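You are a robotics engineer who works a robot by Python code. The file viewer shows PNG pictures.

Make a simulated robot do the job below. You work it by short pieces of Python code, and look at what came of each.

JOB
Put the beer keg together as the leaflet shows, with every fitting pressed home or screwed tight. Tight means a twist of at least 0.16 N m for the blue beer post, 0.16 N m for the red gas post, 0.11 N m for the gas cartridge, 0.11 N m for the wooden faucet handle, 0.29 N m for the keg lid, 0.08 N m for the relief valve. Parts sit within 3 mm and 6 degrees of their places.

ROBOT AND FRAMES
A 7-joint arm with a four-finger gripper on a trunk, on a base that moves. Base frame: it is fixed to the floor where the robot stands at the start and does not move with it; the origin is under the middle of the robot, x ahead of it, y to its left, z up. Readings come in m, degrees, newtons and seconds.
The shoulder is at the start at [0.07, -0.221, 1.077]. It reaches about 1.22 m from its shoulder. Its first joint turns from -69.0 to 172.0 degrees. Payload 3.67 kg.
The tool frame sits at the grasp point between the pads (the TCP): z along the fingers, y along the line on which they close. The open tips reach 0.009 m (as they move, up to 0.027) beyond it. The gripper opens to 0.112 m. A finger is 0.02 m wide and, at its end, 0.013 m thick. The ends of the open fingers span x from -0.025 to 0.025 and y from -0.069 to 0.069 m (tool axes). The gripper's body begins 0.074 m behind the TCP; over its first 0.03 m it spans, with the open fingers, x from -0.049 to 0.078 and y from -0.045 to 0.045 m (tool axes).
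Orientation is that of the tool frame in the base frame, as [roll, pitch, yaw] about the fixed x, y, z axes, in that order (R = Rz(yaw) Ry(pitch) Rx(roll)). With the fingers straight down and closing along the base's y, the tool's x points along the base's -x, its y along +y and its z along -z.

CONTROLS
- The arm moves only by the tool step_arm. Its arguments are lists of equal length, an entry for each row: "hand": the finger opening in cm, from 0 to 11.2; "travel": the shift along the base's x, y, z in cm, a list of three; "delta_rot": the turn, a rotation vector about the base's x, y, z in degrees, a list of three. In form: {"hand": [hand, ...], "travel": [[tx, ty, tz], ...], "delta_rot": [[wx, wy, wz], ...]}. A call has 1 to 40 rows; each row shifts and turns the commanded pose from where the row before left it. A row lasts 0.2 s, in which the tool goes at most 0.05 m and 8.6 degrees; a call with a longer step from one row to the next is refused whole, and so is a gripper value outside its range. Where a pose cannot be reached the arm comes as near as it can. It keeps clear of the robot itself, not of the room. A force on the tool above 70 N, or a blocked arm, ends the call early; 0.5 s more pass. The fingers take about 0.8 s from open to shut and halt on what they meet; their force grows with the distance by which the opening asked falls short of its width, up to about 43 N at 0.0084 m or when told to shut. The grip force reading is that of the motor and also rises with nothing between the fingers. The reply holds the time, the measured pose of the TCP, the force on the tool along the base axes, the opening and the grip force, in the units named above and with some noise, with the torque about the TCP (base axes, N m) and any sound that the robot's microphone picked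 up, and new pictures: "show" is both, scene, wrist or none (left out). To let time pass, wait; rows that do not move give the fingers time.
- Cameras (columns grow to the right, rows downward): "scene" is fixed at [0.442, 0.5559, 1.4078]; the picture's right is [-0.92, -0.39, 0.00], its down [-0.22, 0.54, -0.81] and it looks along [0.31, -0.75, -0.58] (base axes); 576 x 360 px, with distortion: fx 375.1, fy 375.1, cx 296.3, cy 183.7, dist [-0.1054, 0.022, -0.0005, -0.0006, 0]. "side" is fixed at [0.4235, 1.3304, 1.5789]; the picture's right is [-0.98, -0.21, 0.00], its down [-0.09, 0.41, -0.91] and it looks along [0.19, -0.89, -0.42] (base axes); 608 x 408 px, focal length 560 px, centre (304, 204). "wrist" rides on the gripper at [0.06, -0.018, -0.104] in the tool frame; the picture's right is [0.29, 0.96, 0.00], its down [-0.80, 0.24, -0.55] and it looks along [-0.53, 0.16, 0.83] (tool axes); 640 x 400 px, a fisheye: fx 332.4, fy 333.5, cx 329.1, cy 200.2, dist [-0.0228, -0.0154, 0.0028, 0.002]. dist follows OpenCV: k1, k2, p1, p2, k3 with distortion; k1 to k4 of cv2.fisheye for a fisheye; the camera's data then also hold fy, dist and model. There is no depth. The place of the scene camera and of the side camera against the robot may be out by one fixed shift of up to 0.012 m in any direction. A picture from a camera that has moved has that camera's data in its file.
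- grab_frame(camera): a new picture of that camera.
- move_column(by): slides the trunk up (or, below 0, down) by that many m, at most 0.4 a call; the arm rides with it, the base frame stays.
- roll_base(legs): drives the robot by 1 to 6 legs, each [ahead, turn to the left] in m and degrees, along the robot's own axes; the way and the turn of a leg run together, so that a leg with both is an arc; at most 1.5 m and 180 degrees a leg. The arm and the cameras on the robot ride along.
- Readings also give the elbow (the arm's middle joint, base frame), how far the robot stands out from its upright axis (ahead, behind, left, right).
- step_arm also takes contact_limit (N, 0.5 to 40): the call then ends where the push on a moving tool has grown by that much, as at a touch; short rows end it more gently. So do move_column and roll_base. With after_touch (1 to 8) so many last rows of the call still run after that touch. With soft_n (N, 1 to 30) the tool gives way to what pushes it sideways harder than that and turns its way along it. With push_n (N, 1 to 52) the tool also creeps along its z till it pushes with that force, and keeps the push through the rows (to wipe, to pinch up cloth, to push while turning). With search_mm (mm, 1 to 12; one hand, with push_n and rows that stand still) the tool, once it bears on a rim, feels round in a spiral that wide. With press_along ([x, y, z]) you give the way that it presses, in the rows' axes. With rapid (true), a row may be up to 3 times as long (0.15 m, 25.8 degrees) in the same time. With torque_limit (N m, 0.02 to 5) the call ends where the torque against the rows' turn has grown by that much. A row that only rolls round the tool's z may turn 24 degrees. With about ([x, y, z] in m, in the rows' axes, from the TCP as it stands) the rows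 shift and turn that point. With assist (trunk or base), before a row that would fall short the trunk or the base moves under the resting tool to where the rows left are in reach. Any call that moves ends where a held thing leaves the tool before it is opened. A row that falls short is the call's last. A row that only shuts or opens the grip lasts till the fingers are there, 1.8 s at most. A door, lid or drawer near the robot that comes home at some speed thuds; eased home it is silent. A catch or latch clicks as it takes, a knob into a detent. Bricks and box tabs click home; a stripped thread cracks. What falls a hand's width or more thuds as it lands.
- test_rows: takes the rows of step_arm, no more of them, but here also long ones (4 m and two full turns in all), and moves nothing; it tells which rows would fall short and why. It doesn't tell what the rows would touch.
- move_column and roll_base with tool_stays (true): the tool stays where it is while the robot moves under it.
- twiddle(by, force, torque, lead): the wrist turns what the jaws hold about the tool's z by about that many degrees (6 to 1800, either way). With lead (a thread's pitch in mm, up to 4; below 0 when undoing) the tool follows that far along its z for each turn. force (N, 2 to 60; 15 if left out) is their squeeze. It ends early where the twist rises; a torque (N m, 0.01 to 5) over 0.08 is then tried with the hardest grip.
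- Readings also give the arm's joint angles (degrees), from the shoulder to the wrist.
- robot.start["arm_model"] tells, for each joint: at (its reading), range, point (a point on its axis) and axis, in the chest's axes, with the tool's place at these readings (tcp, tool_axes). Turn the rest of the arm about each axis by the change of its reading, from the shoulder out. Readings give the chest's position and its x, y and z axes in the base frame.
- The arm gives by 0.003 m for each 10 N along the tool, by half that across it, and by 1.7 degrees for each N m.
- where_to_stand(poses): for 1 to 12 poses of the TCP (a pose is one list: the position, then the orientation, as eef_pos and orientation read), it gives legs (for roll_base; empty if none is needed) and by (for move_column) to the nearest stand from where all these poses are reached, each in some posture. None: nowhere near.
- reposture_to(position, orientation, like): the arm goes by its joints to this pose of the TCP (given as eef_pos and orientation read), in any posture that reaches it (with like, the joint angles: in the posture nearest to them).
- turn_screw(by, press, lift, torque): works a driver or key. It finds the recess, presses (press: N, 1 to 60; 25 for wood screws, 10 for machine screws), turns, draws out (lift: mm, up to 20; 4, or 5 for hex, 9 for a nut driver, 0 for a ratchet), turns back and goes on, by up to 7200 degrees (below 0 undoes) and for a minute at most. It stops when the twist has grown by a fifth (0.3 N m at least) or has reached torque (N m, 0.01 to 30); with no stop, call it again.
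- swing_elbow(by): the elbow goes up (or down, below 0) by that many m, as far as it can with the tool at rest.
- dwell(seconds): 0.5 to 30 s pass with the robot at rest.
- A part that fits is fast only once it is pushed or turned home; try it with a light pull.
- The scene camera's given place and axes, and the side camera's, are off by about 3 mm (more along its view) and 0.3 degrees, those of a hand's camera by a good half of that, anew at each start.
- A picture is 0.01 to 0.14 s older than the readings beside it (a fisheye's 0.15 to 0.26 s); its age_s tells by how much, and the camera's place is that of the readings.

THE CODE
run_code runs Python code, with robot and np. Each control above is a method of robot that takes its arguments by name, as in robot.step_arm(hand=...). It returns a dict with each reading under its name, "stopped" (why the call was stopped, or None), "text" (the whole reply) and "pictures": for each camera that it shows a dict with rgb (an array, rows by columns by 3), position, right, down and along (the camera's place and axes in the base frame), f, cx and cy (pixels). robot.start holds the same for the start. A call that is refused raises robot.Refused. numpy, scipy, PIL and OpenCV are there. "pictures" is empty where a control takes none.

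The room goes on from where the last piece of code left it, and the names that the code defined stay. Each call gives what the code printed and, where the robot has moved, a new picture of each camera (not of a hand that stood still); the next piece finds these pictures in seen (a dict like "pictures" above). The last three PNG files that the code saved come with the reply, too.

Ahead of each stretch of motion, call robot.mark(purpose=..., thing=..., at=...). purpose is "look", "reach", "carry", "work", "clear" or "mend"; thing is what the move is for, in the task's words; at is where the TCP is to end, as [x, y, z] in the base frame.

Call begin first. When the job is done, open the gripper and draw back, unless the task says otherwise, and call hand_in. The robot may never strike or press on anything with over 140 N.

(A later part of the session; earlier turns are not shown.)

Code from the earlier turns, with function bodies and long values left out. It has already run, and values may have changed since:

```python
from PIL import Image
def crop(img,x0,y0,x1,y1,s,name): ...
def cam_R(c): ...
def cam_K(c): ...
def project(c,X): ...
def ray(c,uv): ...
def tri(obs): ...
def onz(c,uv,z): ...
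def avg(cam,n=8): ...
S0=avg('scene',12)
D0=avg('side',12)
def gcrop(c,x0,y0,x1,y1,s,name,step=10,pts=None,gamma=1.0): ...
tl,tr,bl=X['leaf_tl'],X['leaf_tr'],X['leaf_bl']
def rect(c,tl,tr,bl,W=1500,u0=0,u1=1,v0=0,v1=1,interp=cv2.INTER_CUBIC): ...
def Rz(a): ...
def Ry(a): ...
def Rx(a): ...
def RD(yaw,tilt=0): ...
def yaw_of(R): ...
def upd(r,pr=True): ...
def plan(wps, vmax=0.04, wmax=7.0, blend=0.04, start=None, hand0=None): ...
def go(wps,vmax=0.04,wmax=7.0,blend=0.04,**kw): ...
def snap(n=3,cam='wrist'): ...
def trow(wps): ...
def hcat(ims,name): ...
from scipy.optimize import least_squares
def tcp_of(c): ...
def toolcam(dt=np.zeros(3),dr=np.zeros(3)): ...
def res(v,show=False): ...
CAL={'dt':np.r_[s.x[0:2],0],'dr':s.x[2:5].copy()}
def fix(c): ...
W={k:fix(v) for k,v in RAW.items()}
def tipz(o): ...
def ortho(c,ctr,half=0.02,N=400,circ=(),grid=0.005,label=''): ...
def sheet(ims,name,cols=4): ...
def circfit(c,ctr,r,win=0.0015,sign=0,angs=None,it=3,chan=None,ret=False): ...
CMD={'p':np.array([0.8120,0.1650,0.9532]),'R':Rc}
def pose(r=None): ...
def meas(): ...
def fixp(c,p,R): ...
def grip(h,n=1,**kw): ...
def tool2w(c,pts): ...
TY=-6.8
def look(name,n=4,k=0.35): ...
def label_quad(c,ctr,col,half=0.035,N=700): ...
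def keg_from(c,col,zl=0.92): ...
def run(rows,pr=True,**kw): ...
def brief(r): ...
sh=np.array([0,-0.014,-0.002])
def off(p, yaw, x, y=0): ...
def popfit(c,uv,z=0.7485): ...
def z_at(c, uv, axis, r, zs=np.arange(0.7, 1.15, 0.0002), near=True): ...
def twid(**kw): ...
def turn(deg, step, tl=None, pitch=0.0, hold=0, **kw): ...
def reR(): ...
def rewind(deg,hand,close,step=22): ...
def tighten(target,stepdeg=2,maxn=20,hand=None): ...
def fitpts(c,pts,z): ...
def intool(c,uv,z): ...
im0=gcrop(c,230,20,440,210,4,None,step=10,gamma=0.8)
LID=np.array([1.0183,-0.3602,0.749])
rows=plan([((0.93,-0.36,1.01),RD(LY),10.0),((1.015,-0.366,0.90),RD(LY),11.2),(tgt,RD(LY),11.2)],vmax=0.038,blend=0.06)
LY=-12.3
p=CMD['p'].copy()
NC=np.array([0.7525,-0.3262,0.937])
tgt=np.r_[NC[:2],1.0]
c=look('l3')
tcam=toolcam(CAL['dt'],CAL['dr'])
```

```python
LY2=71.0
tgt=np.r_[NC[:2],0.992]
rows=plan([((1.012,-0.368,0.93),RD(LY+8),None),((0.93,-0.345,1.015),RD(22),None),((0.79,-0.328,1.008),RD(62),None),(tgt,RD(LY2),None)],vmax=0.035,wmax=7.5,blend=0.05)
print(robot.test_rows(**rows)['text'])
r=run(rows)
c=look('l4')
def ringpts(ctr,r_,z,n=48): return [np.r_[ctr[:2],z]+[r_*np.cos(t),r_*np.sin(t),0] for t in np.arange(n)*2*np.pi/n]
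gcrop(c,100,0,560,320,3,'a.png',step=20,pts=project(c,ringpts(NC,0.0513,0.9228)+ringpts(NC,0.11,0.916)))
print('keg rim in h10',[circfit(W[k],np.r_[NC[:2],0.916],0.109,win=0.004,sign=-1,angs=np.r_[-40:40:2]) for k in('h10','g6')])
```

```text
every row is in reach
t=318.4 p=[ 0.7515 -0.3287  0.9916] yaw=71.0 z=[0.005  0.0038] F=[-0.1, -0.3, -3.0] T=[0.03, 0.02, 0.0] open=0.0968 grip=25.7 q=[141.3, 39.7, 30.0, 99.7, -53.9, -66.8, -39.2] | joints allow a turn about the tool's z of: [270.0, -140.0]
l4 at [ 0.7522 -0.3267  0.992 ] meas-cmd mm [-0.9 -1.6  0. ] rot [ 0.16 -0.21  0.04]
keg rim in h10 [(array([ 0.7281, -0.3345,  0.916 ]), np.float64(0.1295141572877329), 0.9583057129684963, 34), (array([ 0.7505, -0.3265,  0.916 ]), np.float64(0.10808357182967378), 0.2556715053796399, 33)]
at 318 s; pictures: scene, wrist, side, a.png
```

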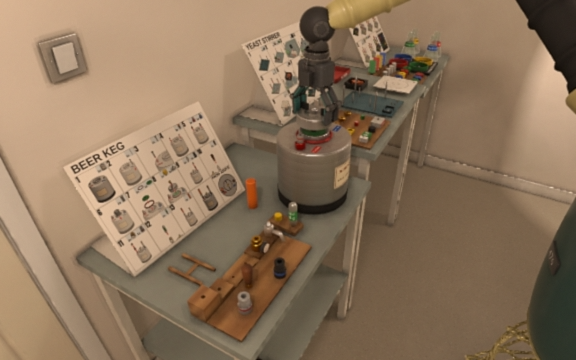

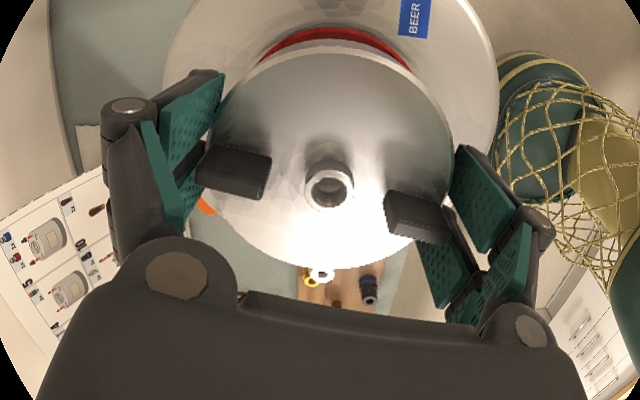

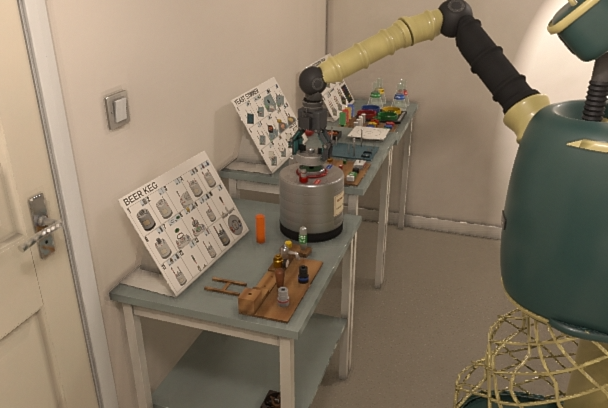

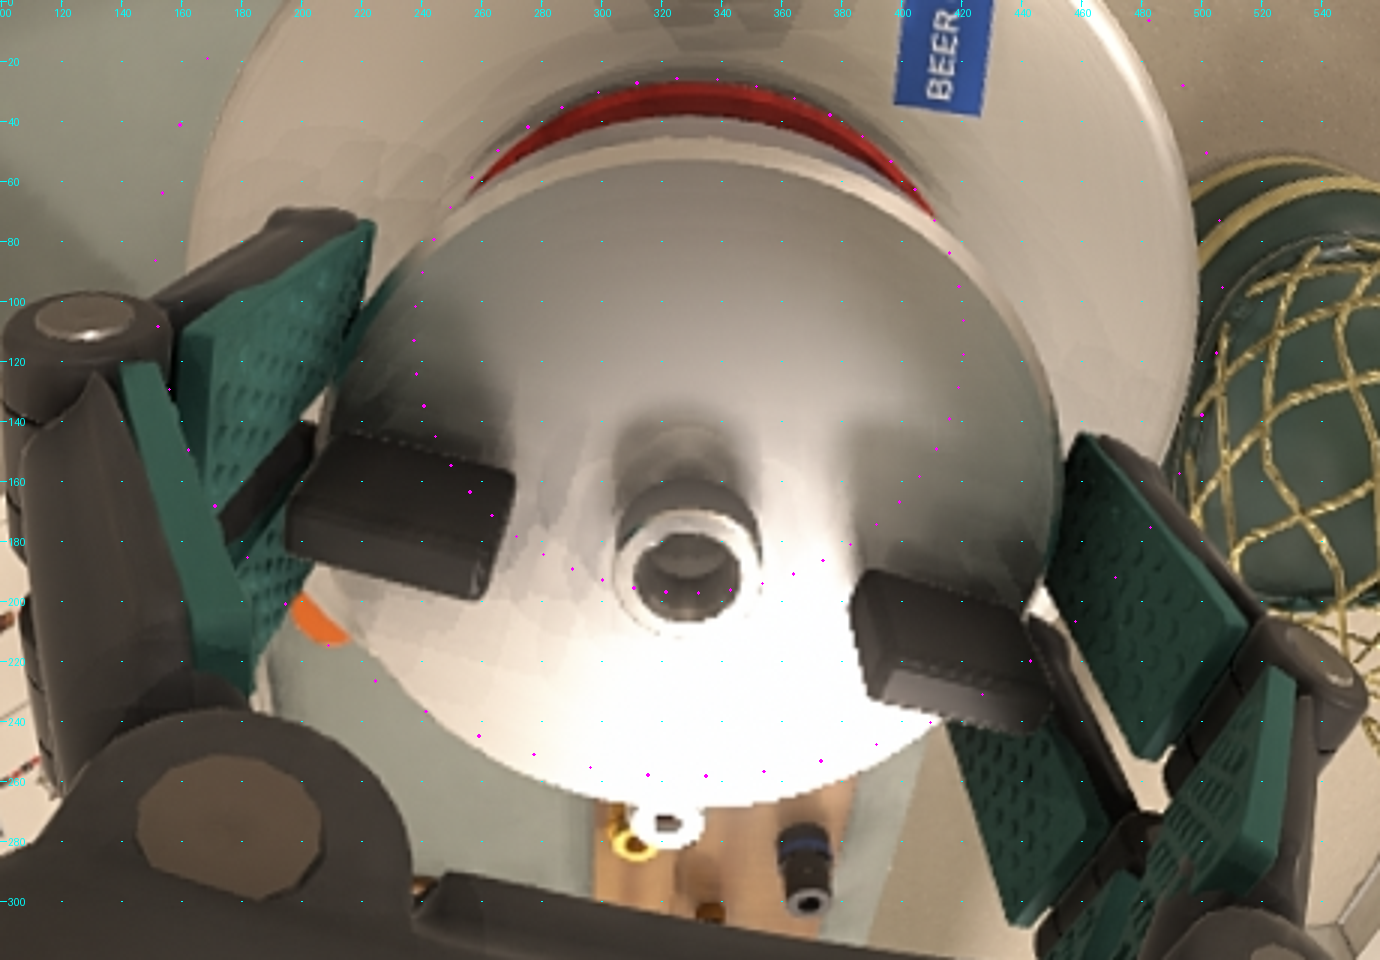

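```python
c=W['l4']
def kegfit(c,obs,z0=0.92,yaw0=-5.9):
    def f(q):
        return np.r_[np.concatenate([project(c,np.r_[q[:2],q[2]]+Rz(q[3])@np.array(m))[0]-uv for m,uv in obs]),(q[2]-z0)/0.0015*0.5,(q[3]-yaw0)/0.3*0.5]
    s_=least_squares(f,[NC[0],NC[1],z0,yaw0],x_scale=[1e-3,1e-3,1e-3,.3]); print('keg',s_.x,s_.fun.round(1)); return s_.x
q=kegfit(c,[((-0.032,-0.0495,0),(397,34.3)),((-0.048,-0.0495,0),(426,38.2)),((0,0.082,0.038),(322,274))])
def circ_r(c,ctr,r_,win,sign,angs,chan=None):
    # centre only, radius fixed
    f=circfit(c,ctr,r_,win=win,sign=sign,angs=angs,chan=chan,it=1); return f
print('ring',circ_r(c,np.r_[q[:2],0.9228],0.0513,0.002,-1,np.arange(215,320,3),[1,-1,0]))
print('keg edge',circfit(c,np.r_[q[:2],0.916],0.1035,win=0.003,sign=-1,angs=np.r_[-45:-8:2,165:235:2]))
t=off(np.r_[q[:2],0],LY2,-0.0006,0)
r=go([((t[0],t[1],0.974),RD(LY2),None)],vmax=0.008)
c=look('l5'); gcrop(c,180,0,500,320,4,'a.png',step=10,pts=project(c,ringpts(q,0.0513,0.9228)+[np.r_[q[:2],0.92]+Rz(q[3])@np.array(m) for m in((-0.032,-0.0495,0),(-0.048,-0.0495,0),(0,0.082,0.038))]))
```

```text
keg [ 0.7523 -0.3264  0.9209 -5.428 ] [-0.1 -0.1  0.3  0.2 -0.3 -0.2  0.3  0.8]
ring (array([ 0.7515, -0.3257,  0.9228]), np.float64(0.05108263470863969), 0.034927301368212205, 34)
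keg edge (array([ 0.7512, -0.3255,  0.916 ]), np.float64(0.10322359831377073), 0.2775489149796015, 46)
t=319.6 p=[ 0.7512 -0.3281  0.9736] yaw=71.0 z=[0.0034 0.0044] F=[0.1, -0.5, -2.1] T=[0.0, -0.04, -0.04] open=0.0968 grip=25.5 q=[140.2, 39.6, 29.3, 100.1, -54.5, -65.0, -38.8] | joints allow a turn about the tool's z of: [280.0, -140.0]
l5 at [ 0.7519 -0.3272  0.9737] meas-cmd mm [-0.5 -0.7 -0.9] rot [ 0.18 -0.2  -0.01]
at 320 s; pictures: scene, wrist, side, a.png
```

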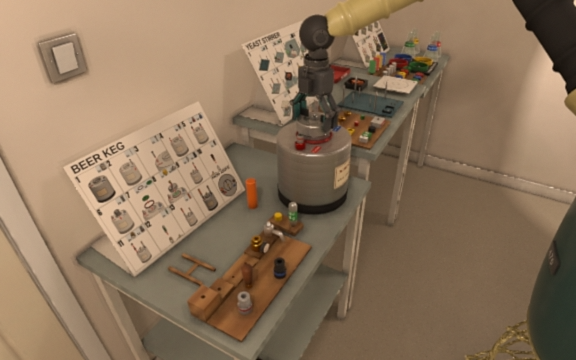

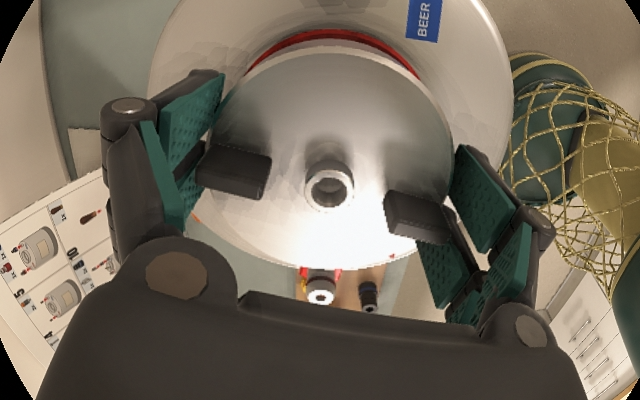

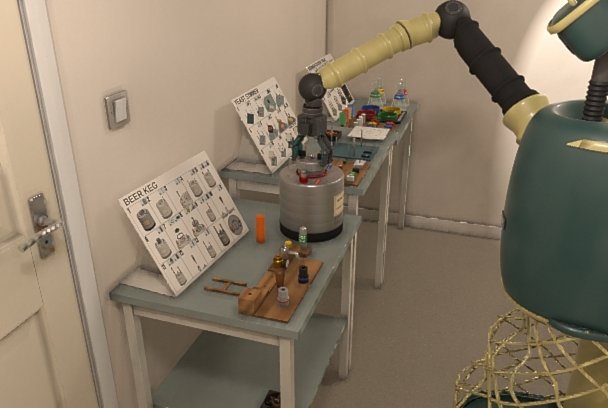

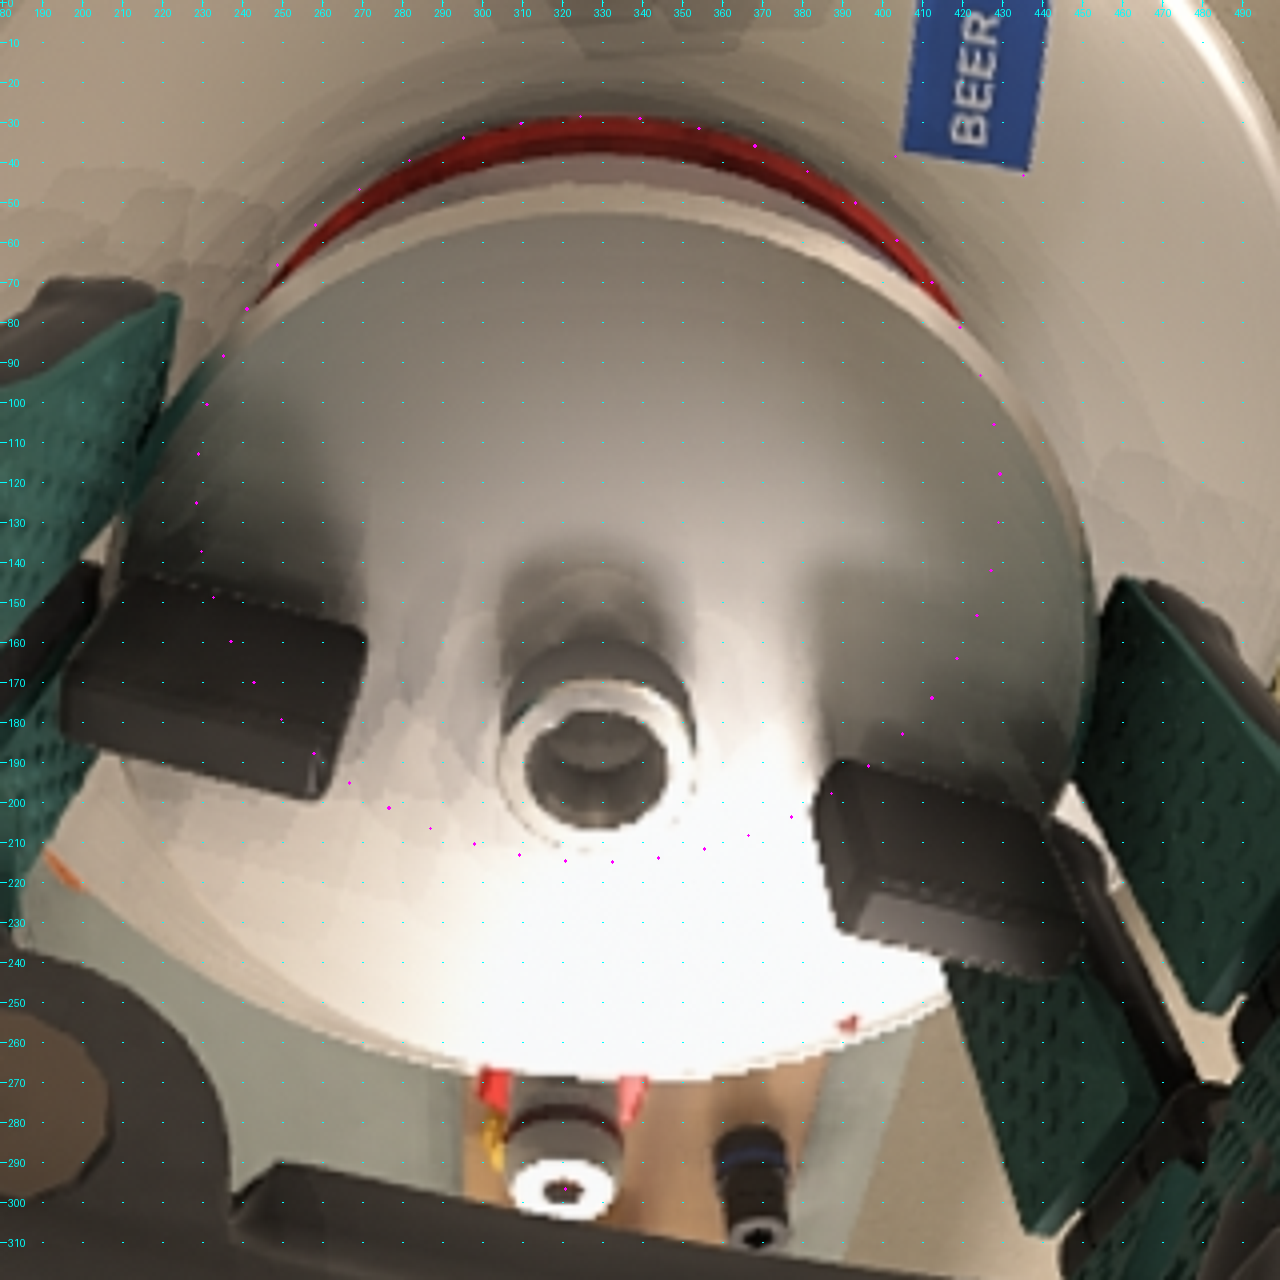

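```python
c=W['l5']; q=kegfit(c,[((-0.032,-0.0495,0),(405,37.3)),((-0.048,-0.0495,0),(436.4,42.3)),((0,0.082,0.038),(320.2,297))],yaw0=-5.7)
t=off(np.r_[q[:2]+[-0.0003,0.0002],0],LY2,-0.0006,0)
r=go([((t[0],t[1],0.971),RD(LY2),None),((t[0],t[1],0.952),RD(LY2),None)],vmax=0.002,contact_limit=6)
c=look('l6'); gcrop(c,180,0,500,320,4,'a.png',step=10,pts=project(c,ringpts(q,0.0513,0.9228)))
S1=avg('scene',10); D1=avg('side',10)
hcat([gcrop(S1,285,108,345,158,11,None),gcrop(D1,285,145,340,195,11,None)],'b.png')
```

```text
keg [ 0.7521 -0.3273  0.9209 -5.7188] [-0.4  0.   0.4  0.1  0.  -0.1  0.3 -0. ]
t=321.4 p=[ 0.752  -0.3277  0.9642] yaw=71.0 z=[0.0034 0.0044] F=[-1.2, -2.1, -0.4] T=[0.02, -0.06, 0.04] open=0.0968 grip=25.9 q=[139.7, 39.5, 29.0, 100.3, -54.8, -64.2, -38.7] | joints allow a turn about the tool's z of: [280.0, -140.0] | stopped in row 7: the force on the tool changed by as much as was asked; the commanded pose now lies on the row's line, as far along as the tool got
  rebased [ 0.7516 -0.3277  0.964 ] meas [ 0.7524 -0.3277  0.964 ]
l6 at [ 0.7519 -0.3277  0.964 ] meas-cmd mm [ 0.8 -0.   0. ] rot [ 0.22 -0.14 -0.02]
at 321 s; pictures: scene, wrist, side, a.png, b.png
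```

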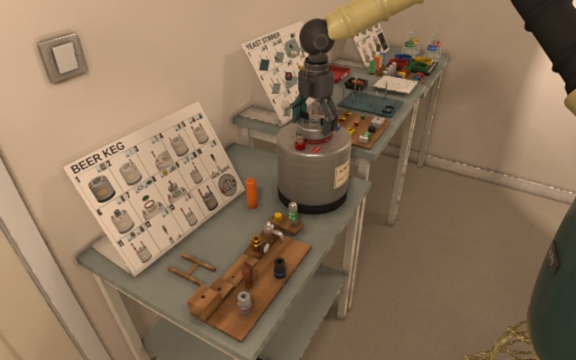

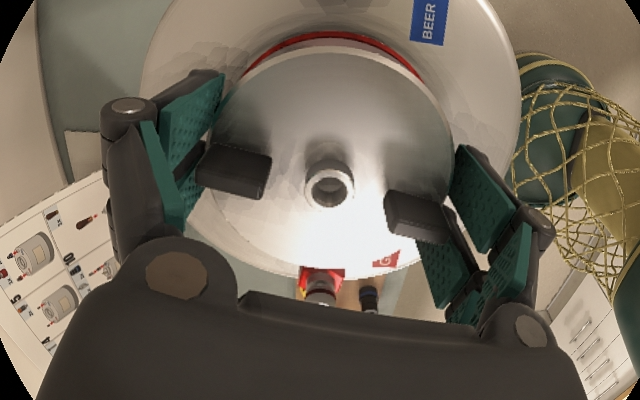

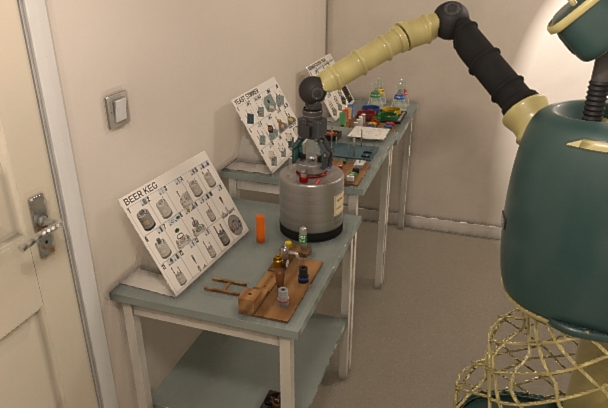

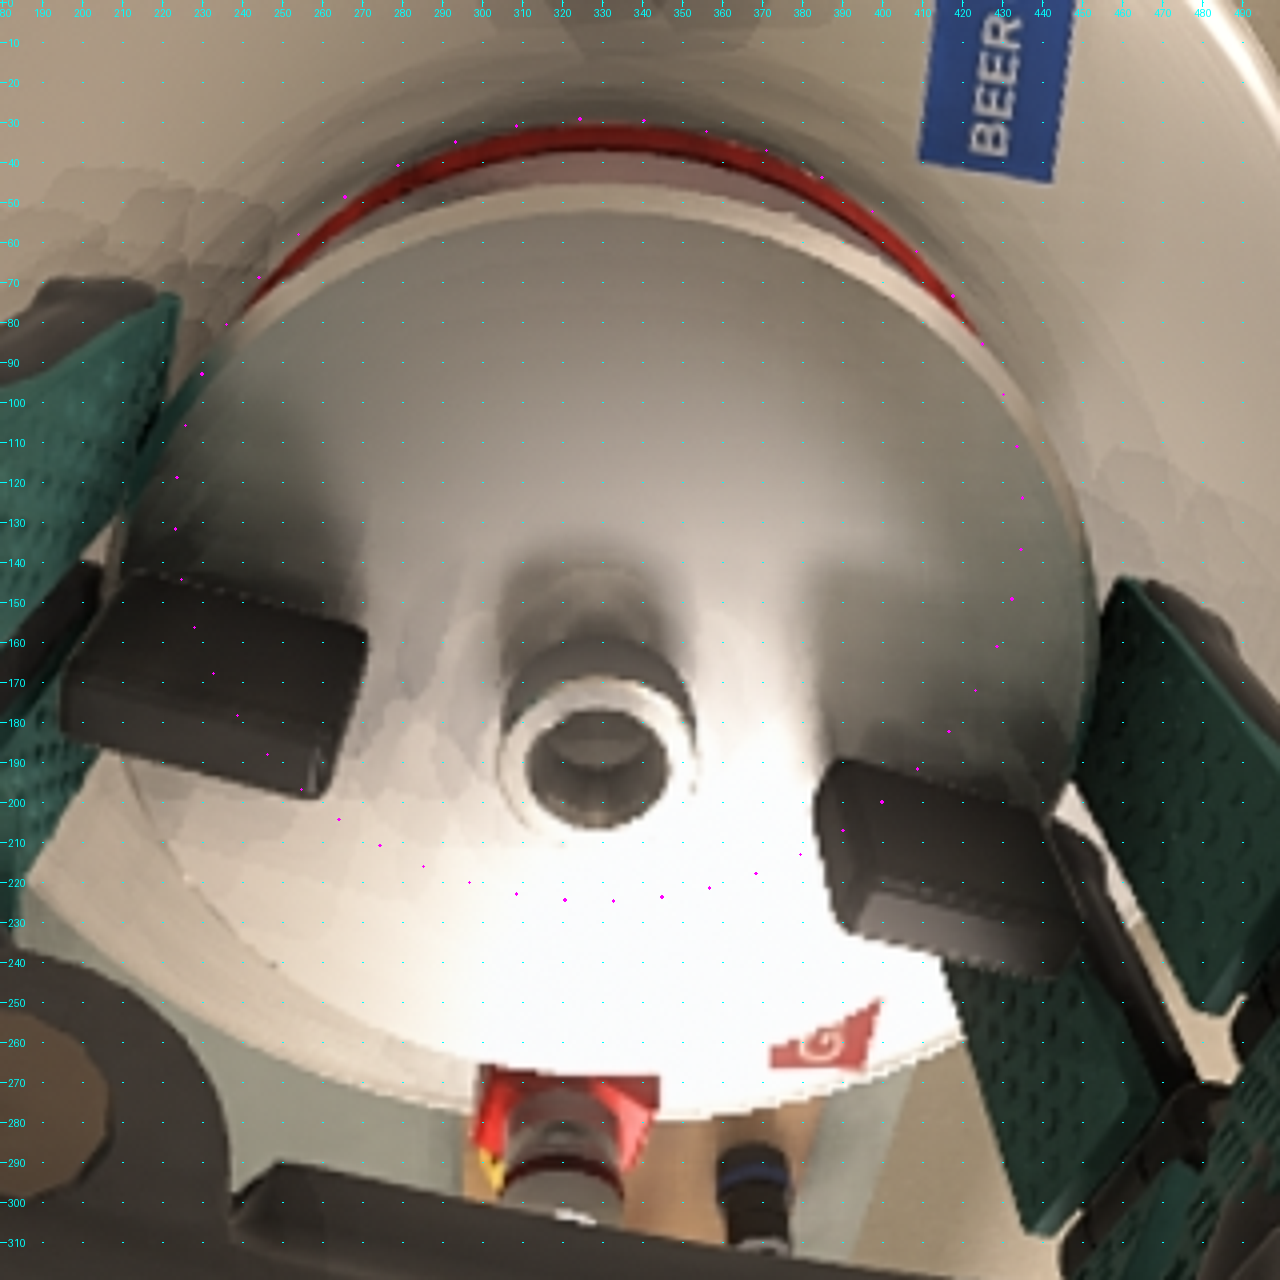

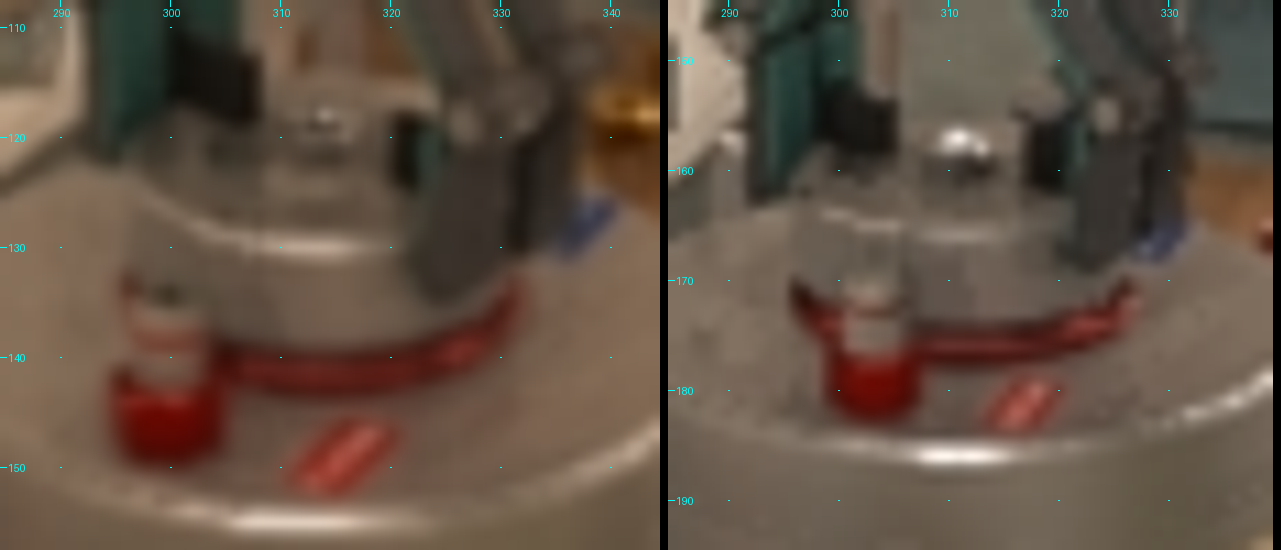

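```python
robot.mark(purpose='work',thing='keg lid',at=(CMD['p']+[0,0,-0.006]).tolist())
z0=meas()[0][2]
r=turn(250,8,tl=0.25,push_n=3)
print('dz mm',(meas()[0][2]-z0)*1000)
c=look('l7')
S2=avg('scene',10); D2=avg('side',10)
hcat([gcrop(S2,285,108,345,158,11,None),gcrop(D2,285,145,340,195,11,None)],'b.png')
```

```text
t=328.2 p=[ 0.7537 -0.3255  0.9623] yaw=-179.2 z=[0.0035 0.0018] F=[3.0, -4.8, -1.7] T=[-0.21, 0.03, -0.06] open=0.0968 grip=25.0 q=[142.7, -9.8, -21.4, 100.3, 27.3, -49.5, 148.9] | joints allow a turn about the tool's z of: [30.0, -360.0]
  rebased [ 0.7519 -0.3277  0.9617] meas [ 0.7533 -0.3258  0.9617]
  turned -110.0 yaw now -179.0
dz mm -2.262214509217153
l7 at [ 0.7524 -0.3271  0.9617] meas-cmd mm [1.4 1.9 0. ] rot [ 0.01 -0.21 -0.22]
at 328 s; pictures: scene, wrist, side, b.png
```

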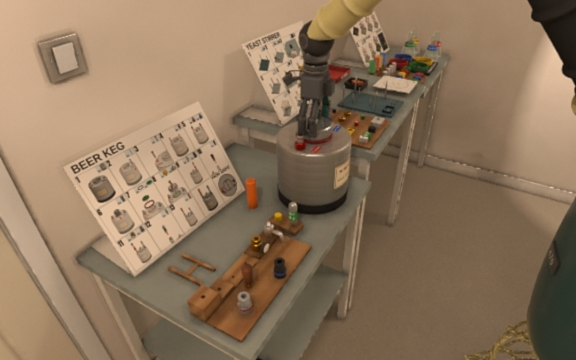

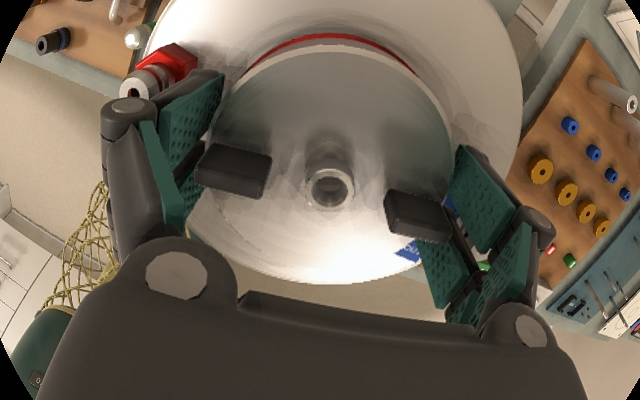

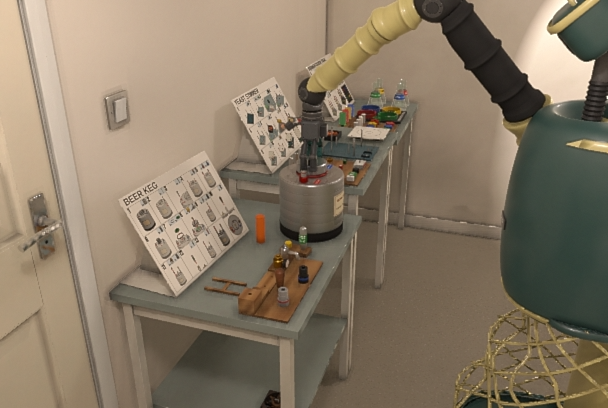

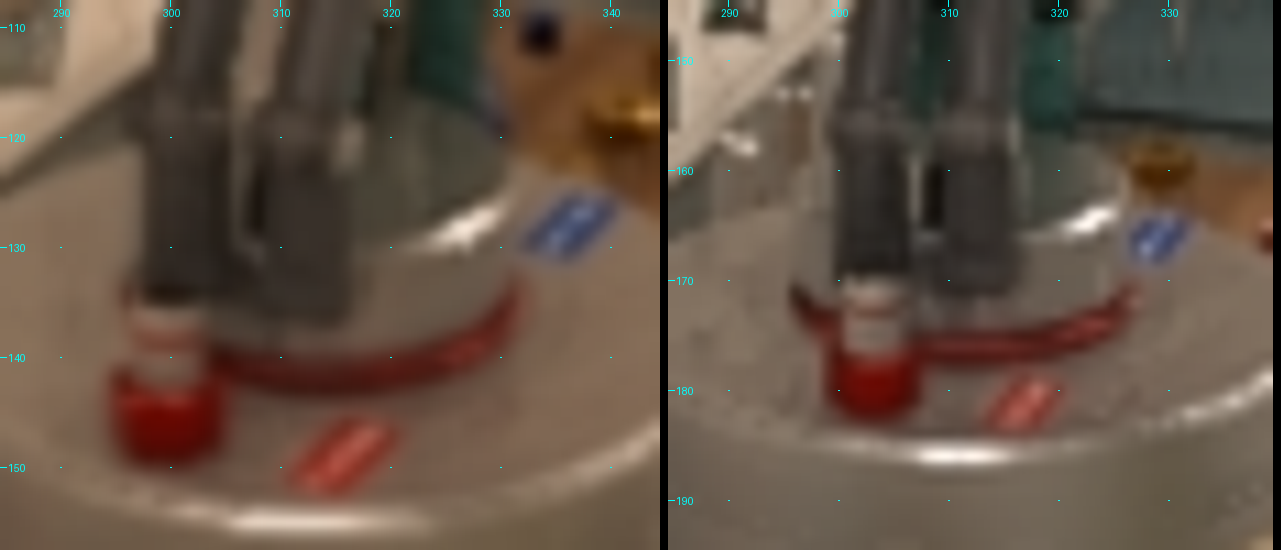

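```python
def rewind2(deg,hand,close,lift=0.011,step=20,dp=(0,0,0)):
    n=int(np.ceil(deg/step))+1; w=np.ones(n); w[0]=w[-1]=0.4; w=w/w.sum()
    tr=[[0,0,0] for _ in range(n)]; tr[0]=[0,0,lift*50]; tr[-1]=[0,0,-lift*50]
    rows={'hand':[hand]*(n+3)+[close],'travel':[[0,0,0],[0,0,lift*50]]+tr+[list(np.array(dp)*100+[0,0,-lift*50]),[0,0,0]],'delta_rot':[[0,0,0]]*2+[[0,0,deg*k] for k in w]+[[0,0,0]]*2}
    return run(rows)
r=rewind2(300,10.4,9.0)
z0=meas()[0][2]
r=turn(300,8,tl=0.22,push_n=3)
print('dz mm',(meas()[0][2]-z0)*1000)
c=look('l8')
S2=avg('scene',10); D2=avg('side',10)
hcat([gcrop(S2,285,108,345,158,11,None),gcrop(D2,285,145,340,195,11,None)],'b.png')
```

```text
t=333.4 p=[ 0.7519 -0.3275  0.9615] yaw=121.0 z=[-0.0024  0.0006] F=[-1.0, 0.1, 2.5] T=[0.19, -0.03, 0.0] open=0.0973 grip=33.8 q=[137.3, 41.7, 32.8, 100.1, -57.8, -66.8, -86.9] | joints allow a turn about the tool's z of: [330.0, -90.0]
t=341.4 p=[ 0.7527 -0.3276  0.9563] yaw=-179.0 z=[-0.0018  0.0017] F=[-0.7, 2.8, 1.5] T=[1.03, 0.11, 0.02] open=0.0967 grip=33.3 q=[140.3, -14.1, -26.1, 100.3, 34.9, -52.0, 142.8] | joints allow a turn about the tool's z of: [0.0, -360.0]
  rebased [ 0.7524 -0.3271  0.9571] meas [ 0.7523 -0.3269  0.9571]
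  turned -60.0 yaw now -179.0
dz mm -3.4950245386926593
l8 at [ 0.7523 -0.327   0.9571] meas-cmd mm [-0.1  0.2 -0. ] rot [ 0.08 -0.01  0.03]
at 341 s; pictures: scene, wrist, side, b.png
```

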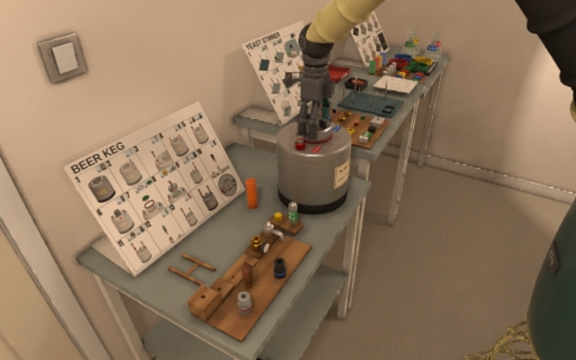

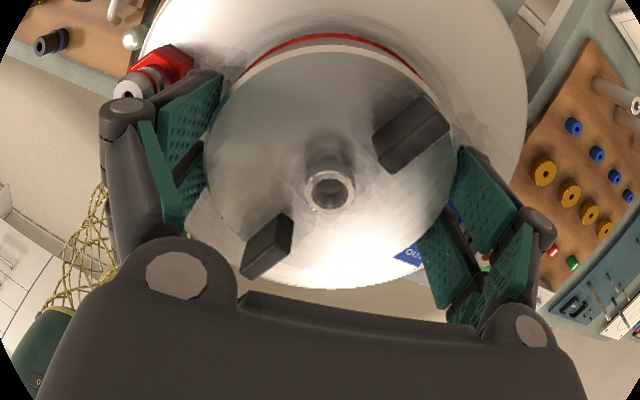

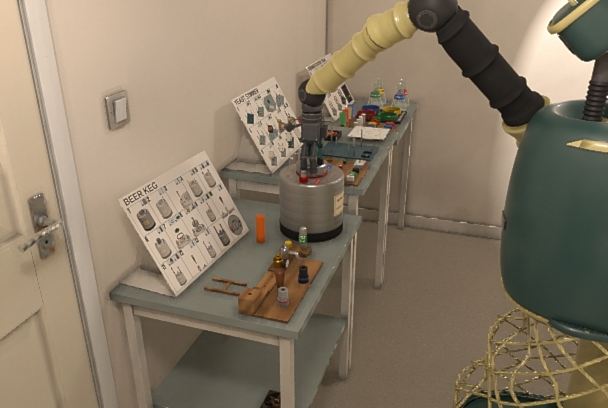

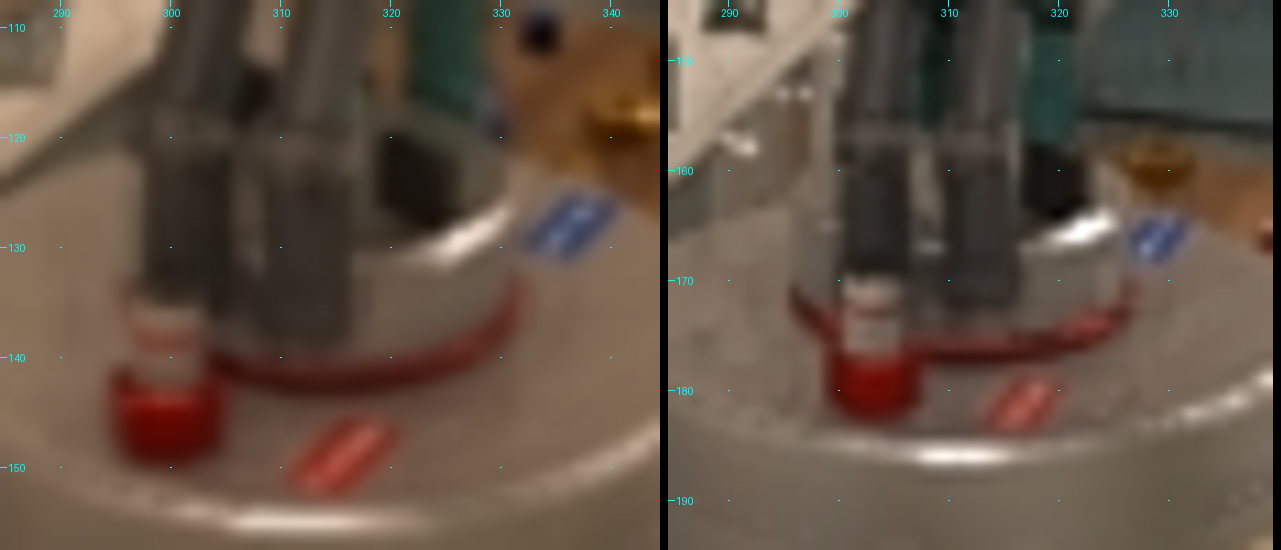

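```python
def wing_angle(c,z=None):
    pass
r=rewind2(270,10.4,9.1)
c=look('l9'); g=None
z0=meas()[0][2]
r=turn(115,8,tl=0.2,push_n=3)
if not r['stopped']: r=turn(115,3,tl=0.15,push_n=3)
print('dz mm',(meas()[0][2]-z0)*1000)
c=look('l10')
S2=avg('scene',10); D2=avg('side',10)
hcat([gcrop(S2,285,108,345,158,11,None),gcrop(D2,285,145,340,195,11,None)],'b.png')
```

```text
t=346.1 p=[ 0.7528 -0.3273  0.9559] yaw=91.6 z=[-0. -0.] F=[2.3, 0.4, 2.2] T=[-0.06, 0.71, 0.01] open=0.0967 grip=25.9 q=[141.5, 35.4, 23.4, 100.4, -50.0, -60.0, -62.3] | joints allow a turn about the tool's z of: [280.0, -120.0]
l9 at [ 0.7526 -0.3271  0.9566] meas-cmd mm [ 0.6 -0.3 -1.4] rot [-0.07 -0.02  0.58]
t=349.6 p=[ 0.7508 -0.3259  0.9544] yaw=-23.7 z=[0.003  0.0025] F=[-1.5, 6.2, -0.5] T=[0.72, -0.16, 0.0] open=0.0967 grip=25.7 q=[146.5, 13.5, 0.4, 100.6, -15.7, -46.2, 27.6] | joints allow a turn about the tool's z of: [150.0, -230.0]
  rebased [ 0.7526 -0.3271  0.9542] meas [ 0.7505 -0.3261  0.9542]
  turned 115.0 yaw now -24.0
t=354.4 p=[ 0.7525 -0.3269  0.953 ] yaw=-82.2 z=[-0.0002  0.0017] F=[-2.4, 2.7, 4.1] T=[-0.14, 0.7, -0.24] open=0.0963 grip=23.8 q=[145.2, 1.4, -10.5, 100.4, 6.8, -45.3, 68.0] | joints allow a turn about the tool's z of: [90.0, -290.0] | stopped in row 21: the torque grew by the amount asked; the commanded pose is now the measured one
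  rebased [ 0.752  -0.3267  0.9531] meas [ 0.752  -0.3267  0.9531]
  turned 58.2 yaw now -82.2
dz mm -2.636535495493586
l10 at [ 0.7524 -0.327   0.9531] meas-cmd mm [-0.5  0.4  0. ] rot [0.11 0.   0.  ]
at 354 s; pictures: scene, wrist, side, b.png
```

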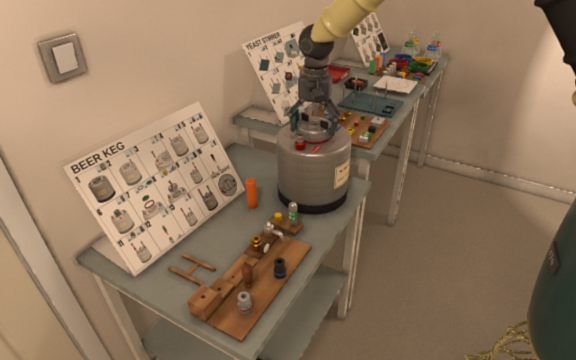

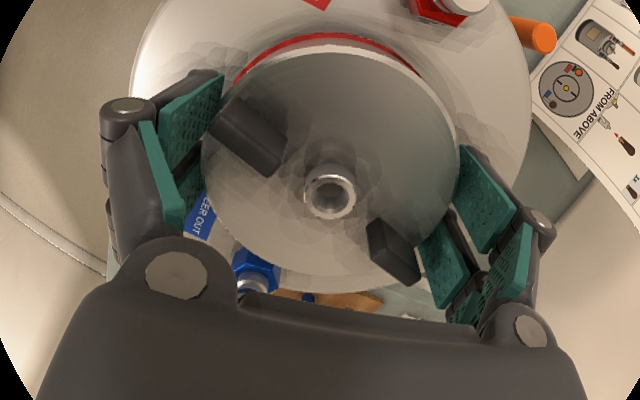

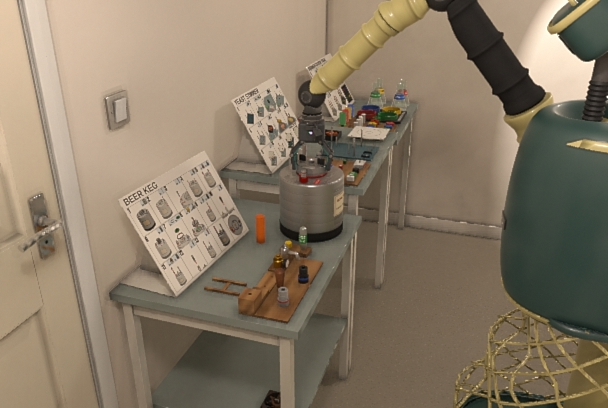

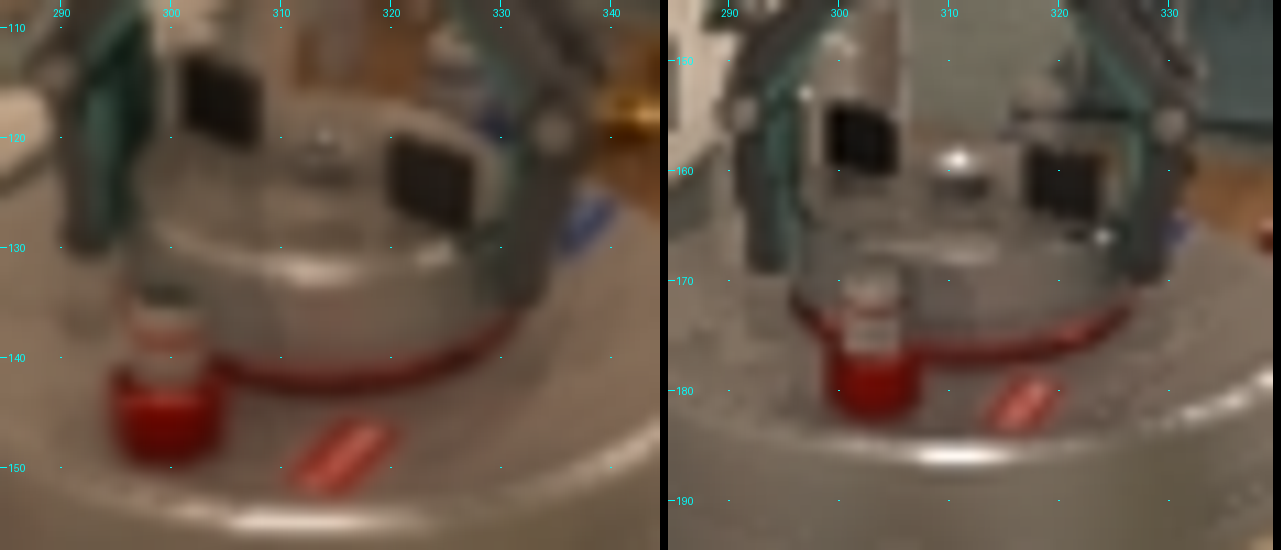

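```python
Sa=avg('scene',8)
r=tighten(0.42,stepdeg=2,maxn=16)
Sb=avg('scene',8)
hcat([gcrop(Sa,270,105,360,215,7,None),gcrop(Sb,270,105,360,215,7,None)],'b.png')
c=look('l11')
```

```text
twist [0.25, 0.29, 0.36, 0.39, 0.52]
t=357.5 p=[ 0.7526 -0.327   0.9526] yaw=-90.6 z=[-0.0052  0.0035] F=[-2.8, 2.1, 1.9] T=[0.07, 0.58, 0.52] open=0.0962 grip=23.5 q=[144.8, -0.2, -12.0, 100.3, 10.1, -45.9, 73.8] | joints allow a turn about the tool's z of: [80.0, -300.0]
l11 at [ 0.7522 -0.3269  0.9527] meas-cmd mm [-0.6  0.3 -1. ] rot [0.28 0.29 1.59]
at 358 s; pictures: scene, wrist, side, b.png
```

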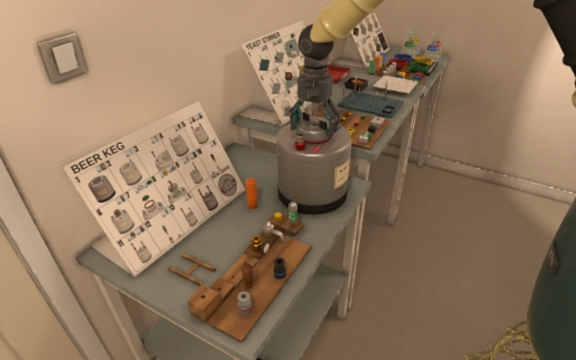

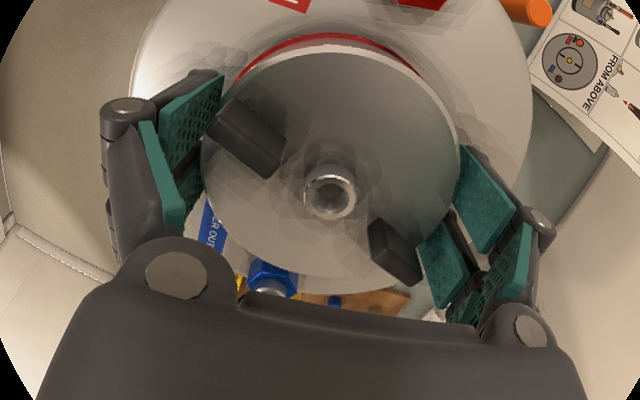

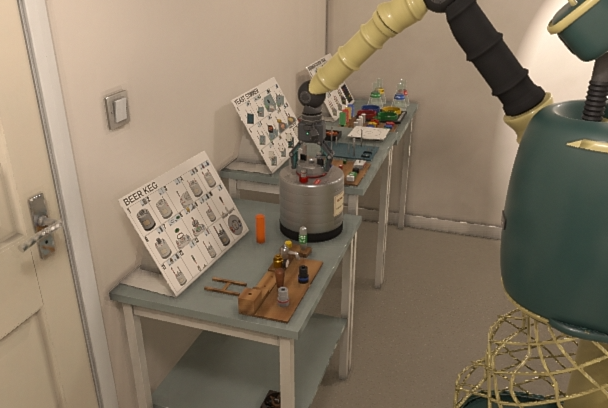

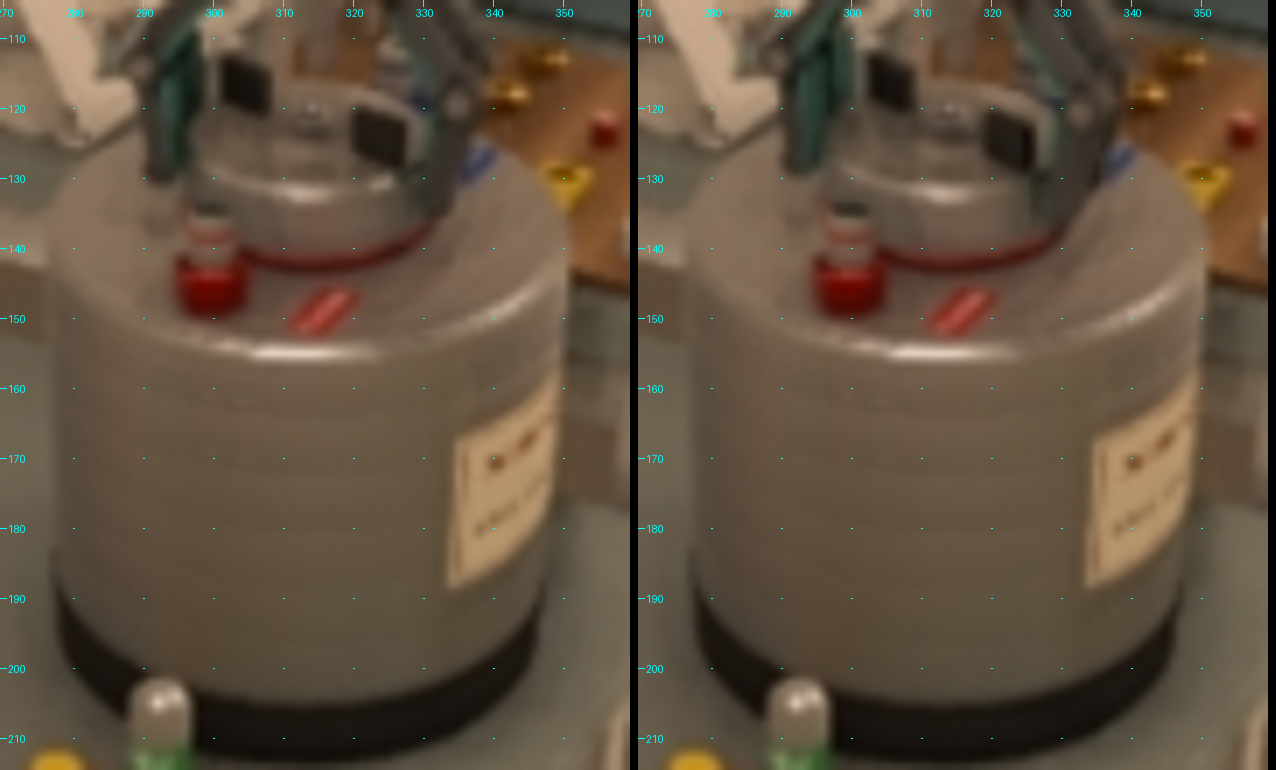

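```python
ims=[]
for k,uv in (('p1',(53,142)),('p2',(37,151)),('u1',(130,211)),('b1',(228,84)),('q1',(10,73))):
    x0=max(0,int(uv[0])-30); ims.append(gcrop(W[k],x0,int(uv[1])-30,x0+60,int(uv[1])+30,7,None,step=10))
ims.append(gcrop(S0,262,200,300,238,11,None,step=10)); ims.append(gcrop(D0,270,225,308,263,11,None,step=10))
ims.append(Image.fromarray(rect(W['r8'],tl+sh,tr+sh,bl+sh,W=420,u0=0.44,u1=0.58,v0=0.38,v1=0.575)))
sheet(ims,'a.png',4)
tcam=toolcam(CAL['dt'],CAL['dr'])
# lid in tool axes from l3 (top edge at 0.005): wing heights
c=W['l3']
for z in (-0.021,-0.019,-0.017,-0.015):
    a=onz(tcam,(197,177),z); b=onz(tcam,(449,237),z); ai=onz(tcam,(263,192),z); bi=onz(tcam,(389.5,225),z); print(z,(a+b)/2,np.linalg.norm(a-b),(ai+bi)/2,np.linalg.norm(ai-bi))
for z in (0.003,0.004,0.005):
    print('foot',z,[onz(tcam,uv,z) for uv in((213,143.5),(270.5,158),(387,189.5),(441,203))])
gcrop(c,180,130,470,260,5,'b.png',step=10,gamma=0.6)
```

```text
-0.021 [ 0.0029 -0.0006 -0.021 ] 0.08430426331069689 [ 0.0027 -0.0014 -0.021 ] 0.04092166678822325
-0.019 [ 0.0015 -0.0002 -0.019 ] 0.08634552876616171 [ 0.0014 -0.001  -0.019 ] 0.041912506177768614
-0.017 [ 0.0002  0.0002 -0.017 ] 0.08838679422162653 [ 0.     -0.0005 -0.017 ] 0.04290334556731398
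-0.015 [-0.0012  0.0006 -0.015 ] 0.09042805967709135 [-0.0013 -0.0001 -0.015 ] 0.04389418495685933
foot 0.003 [array([ 0.0021, -0.0451,  0.003 ]), array([ 0.002, -0.023,  0.003]), array([0.0017, 0.0223, 0.003 ]), array([0.0023, 0.0463, 0.003 ])]
foot 0.004 [array([ 0.0016, -0.0453,  0.004 ]), array([ 0.0015, -0.023 ,  0.004 ]), array([0.0011, 0.0227, 0.004 ]), array([0.0018, 0.0469, 0.004 ])]
foot 0.005 [array([ 0.0011, -0.0456,  0.005 ]), array([ 0.0009, -0.0231,  0.005 ]), array([0.0006, 0.0231, 0.005 ]), array([0.0013, 0.0475, 0.005 ])]
at 358 s; pictures: a.png, b.png
```

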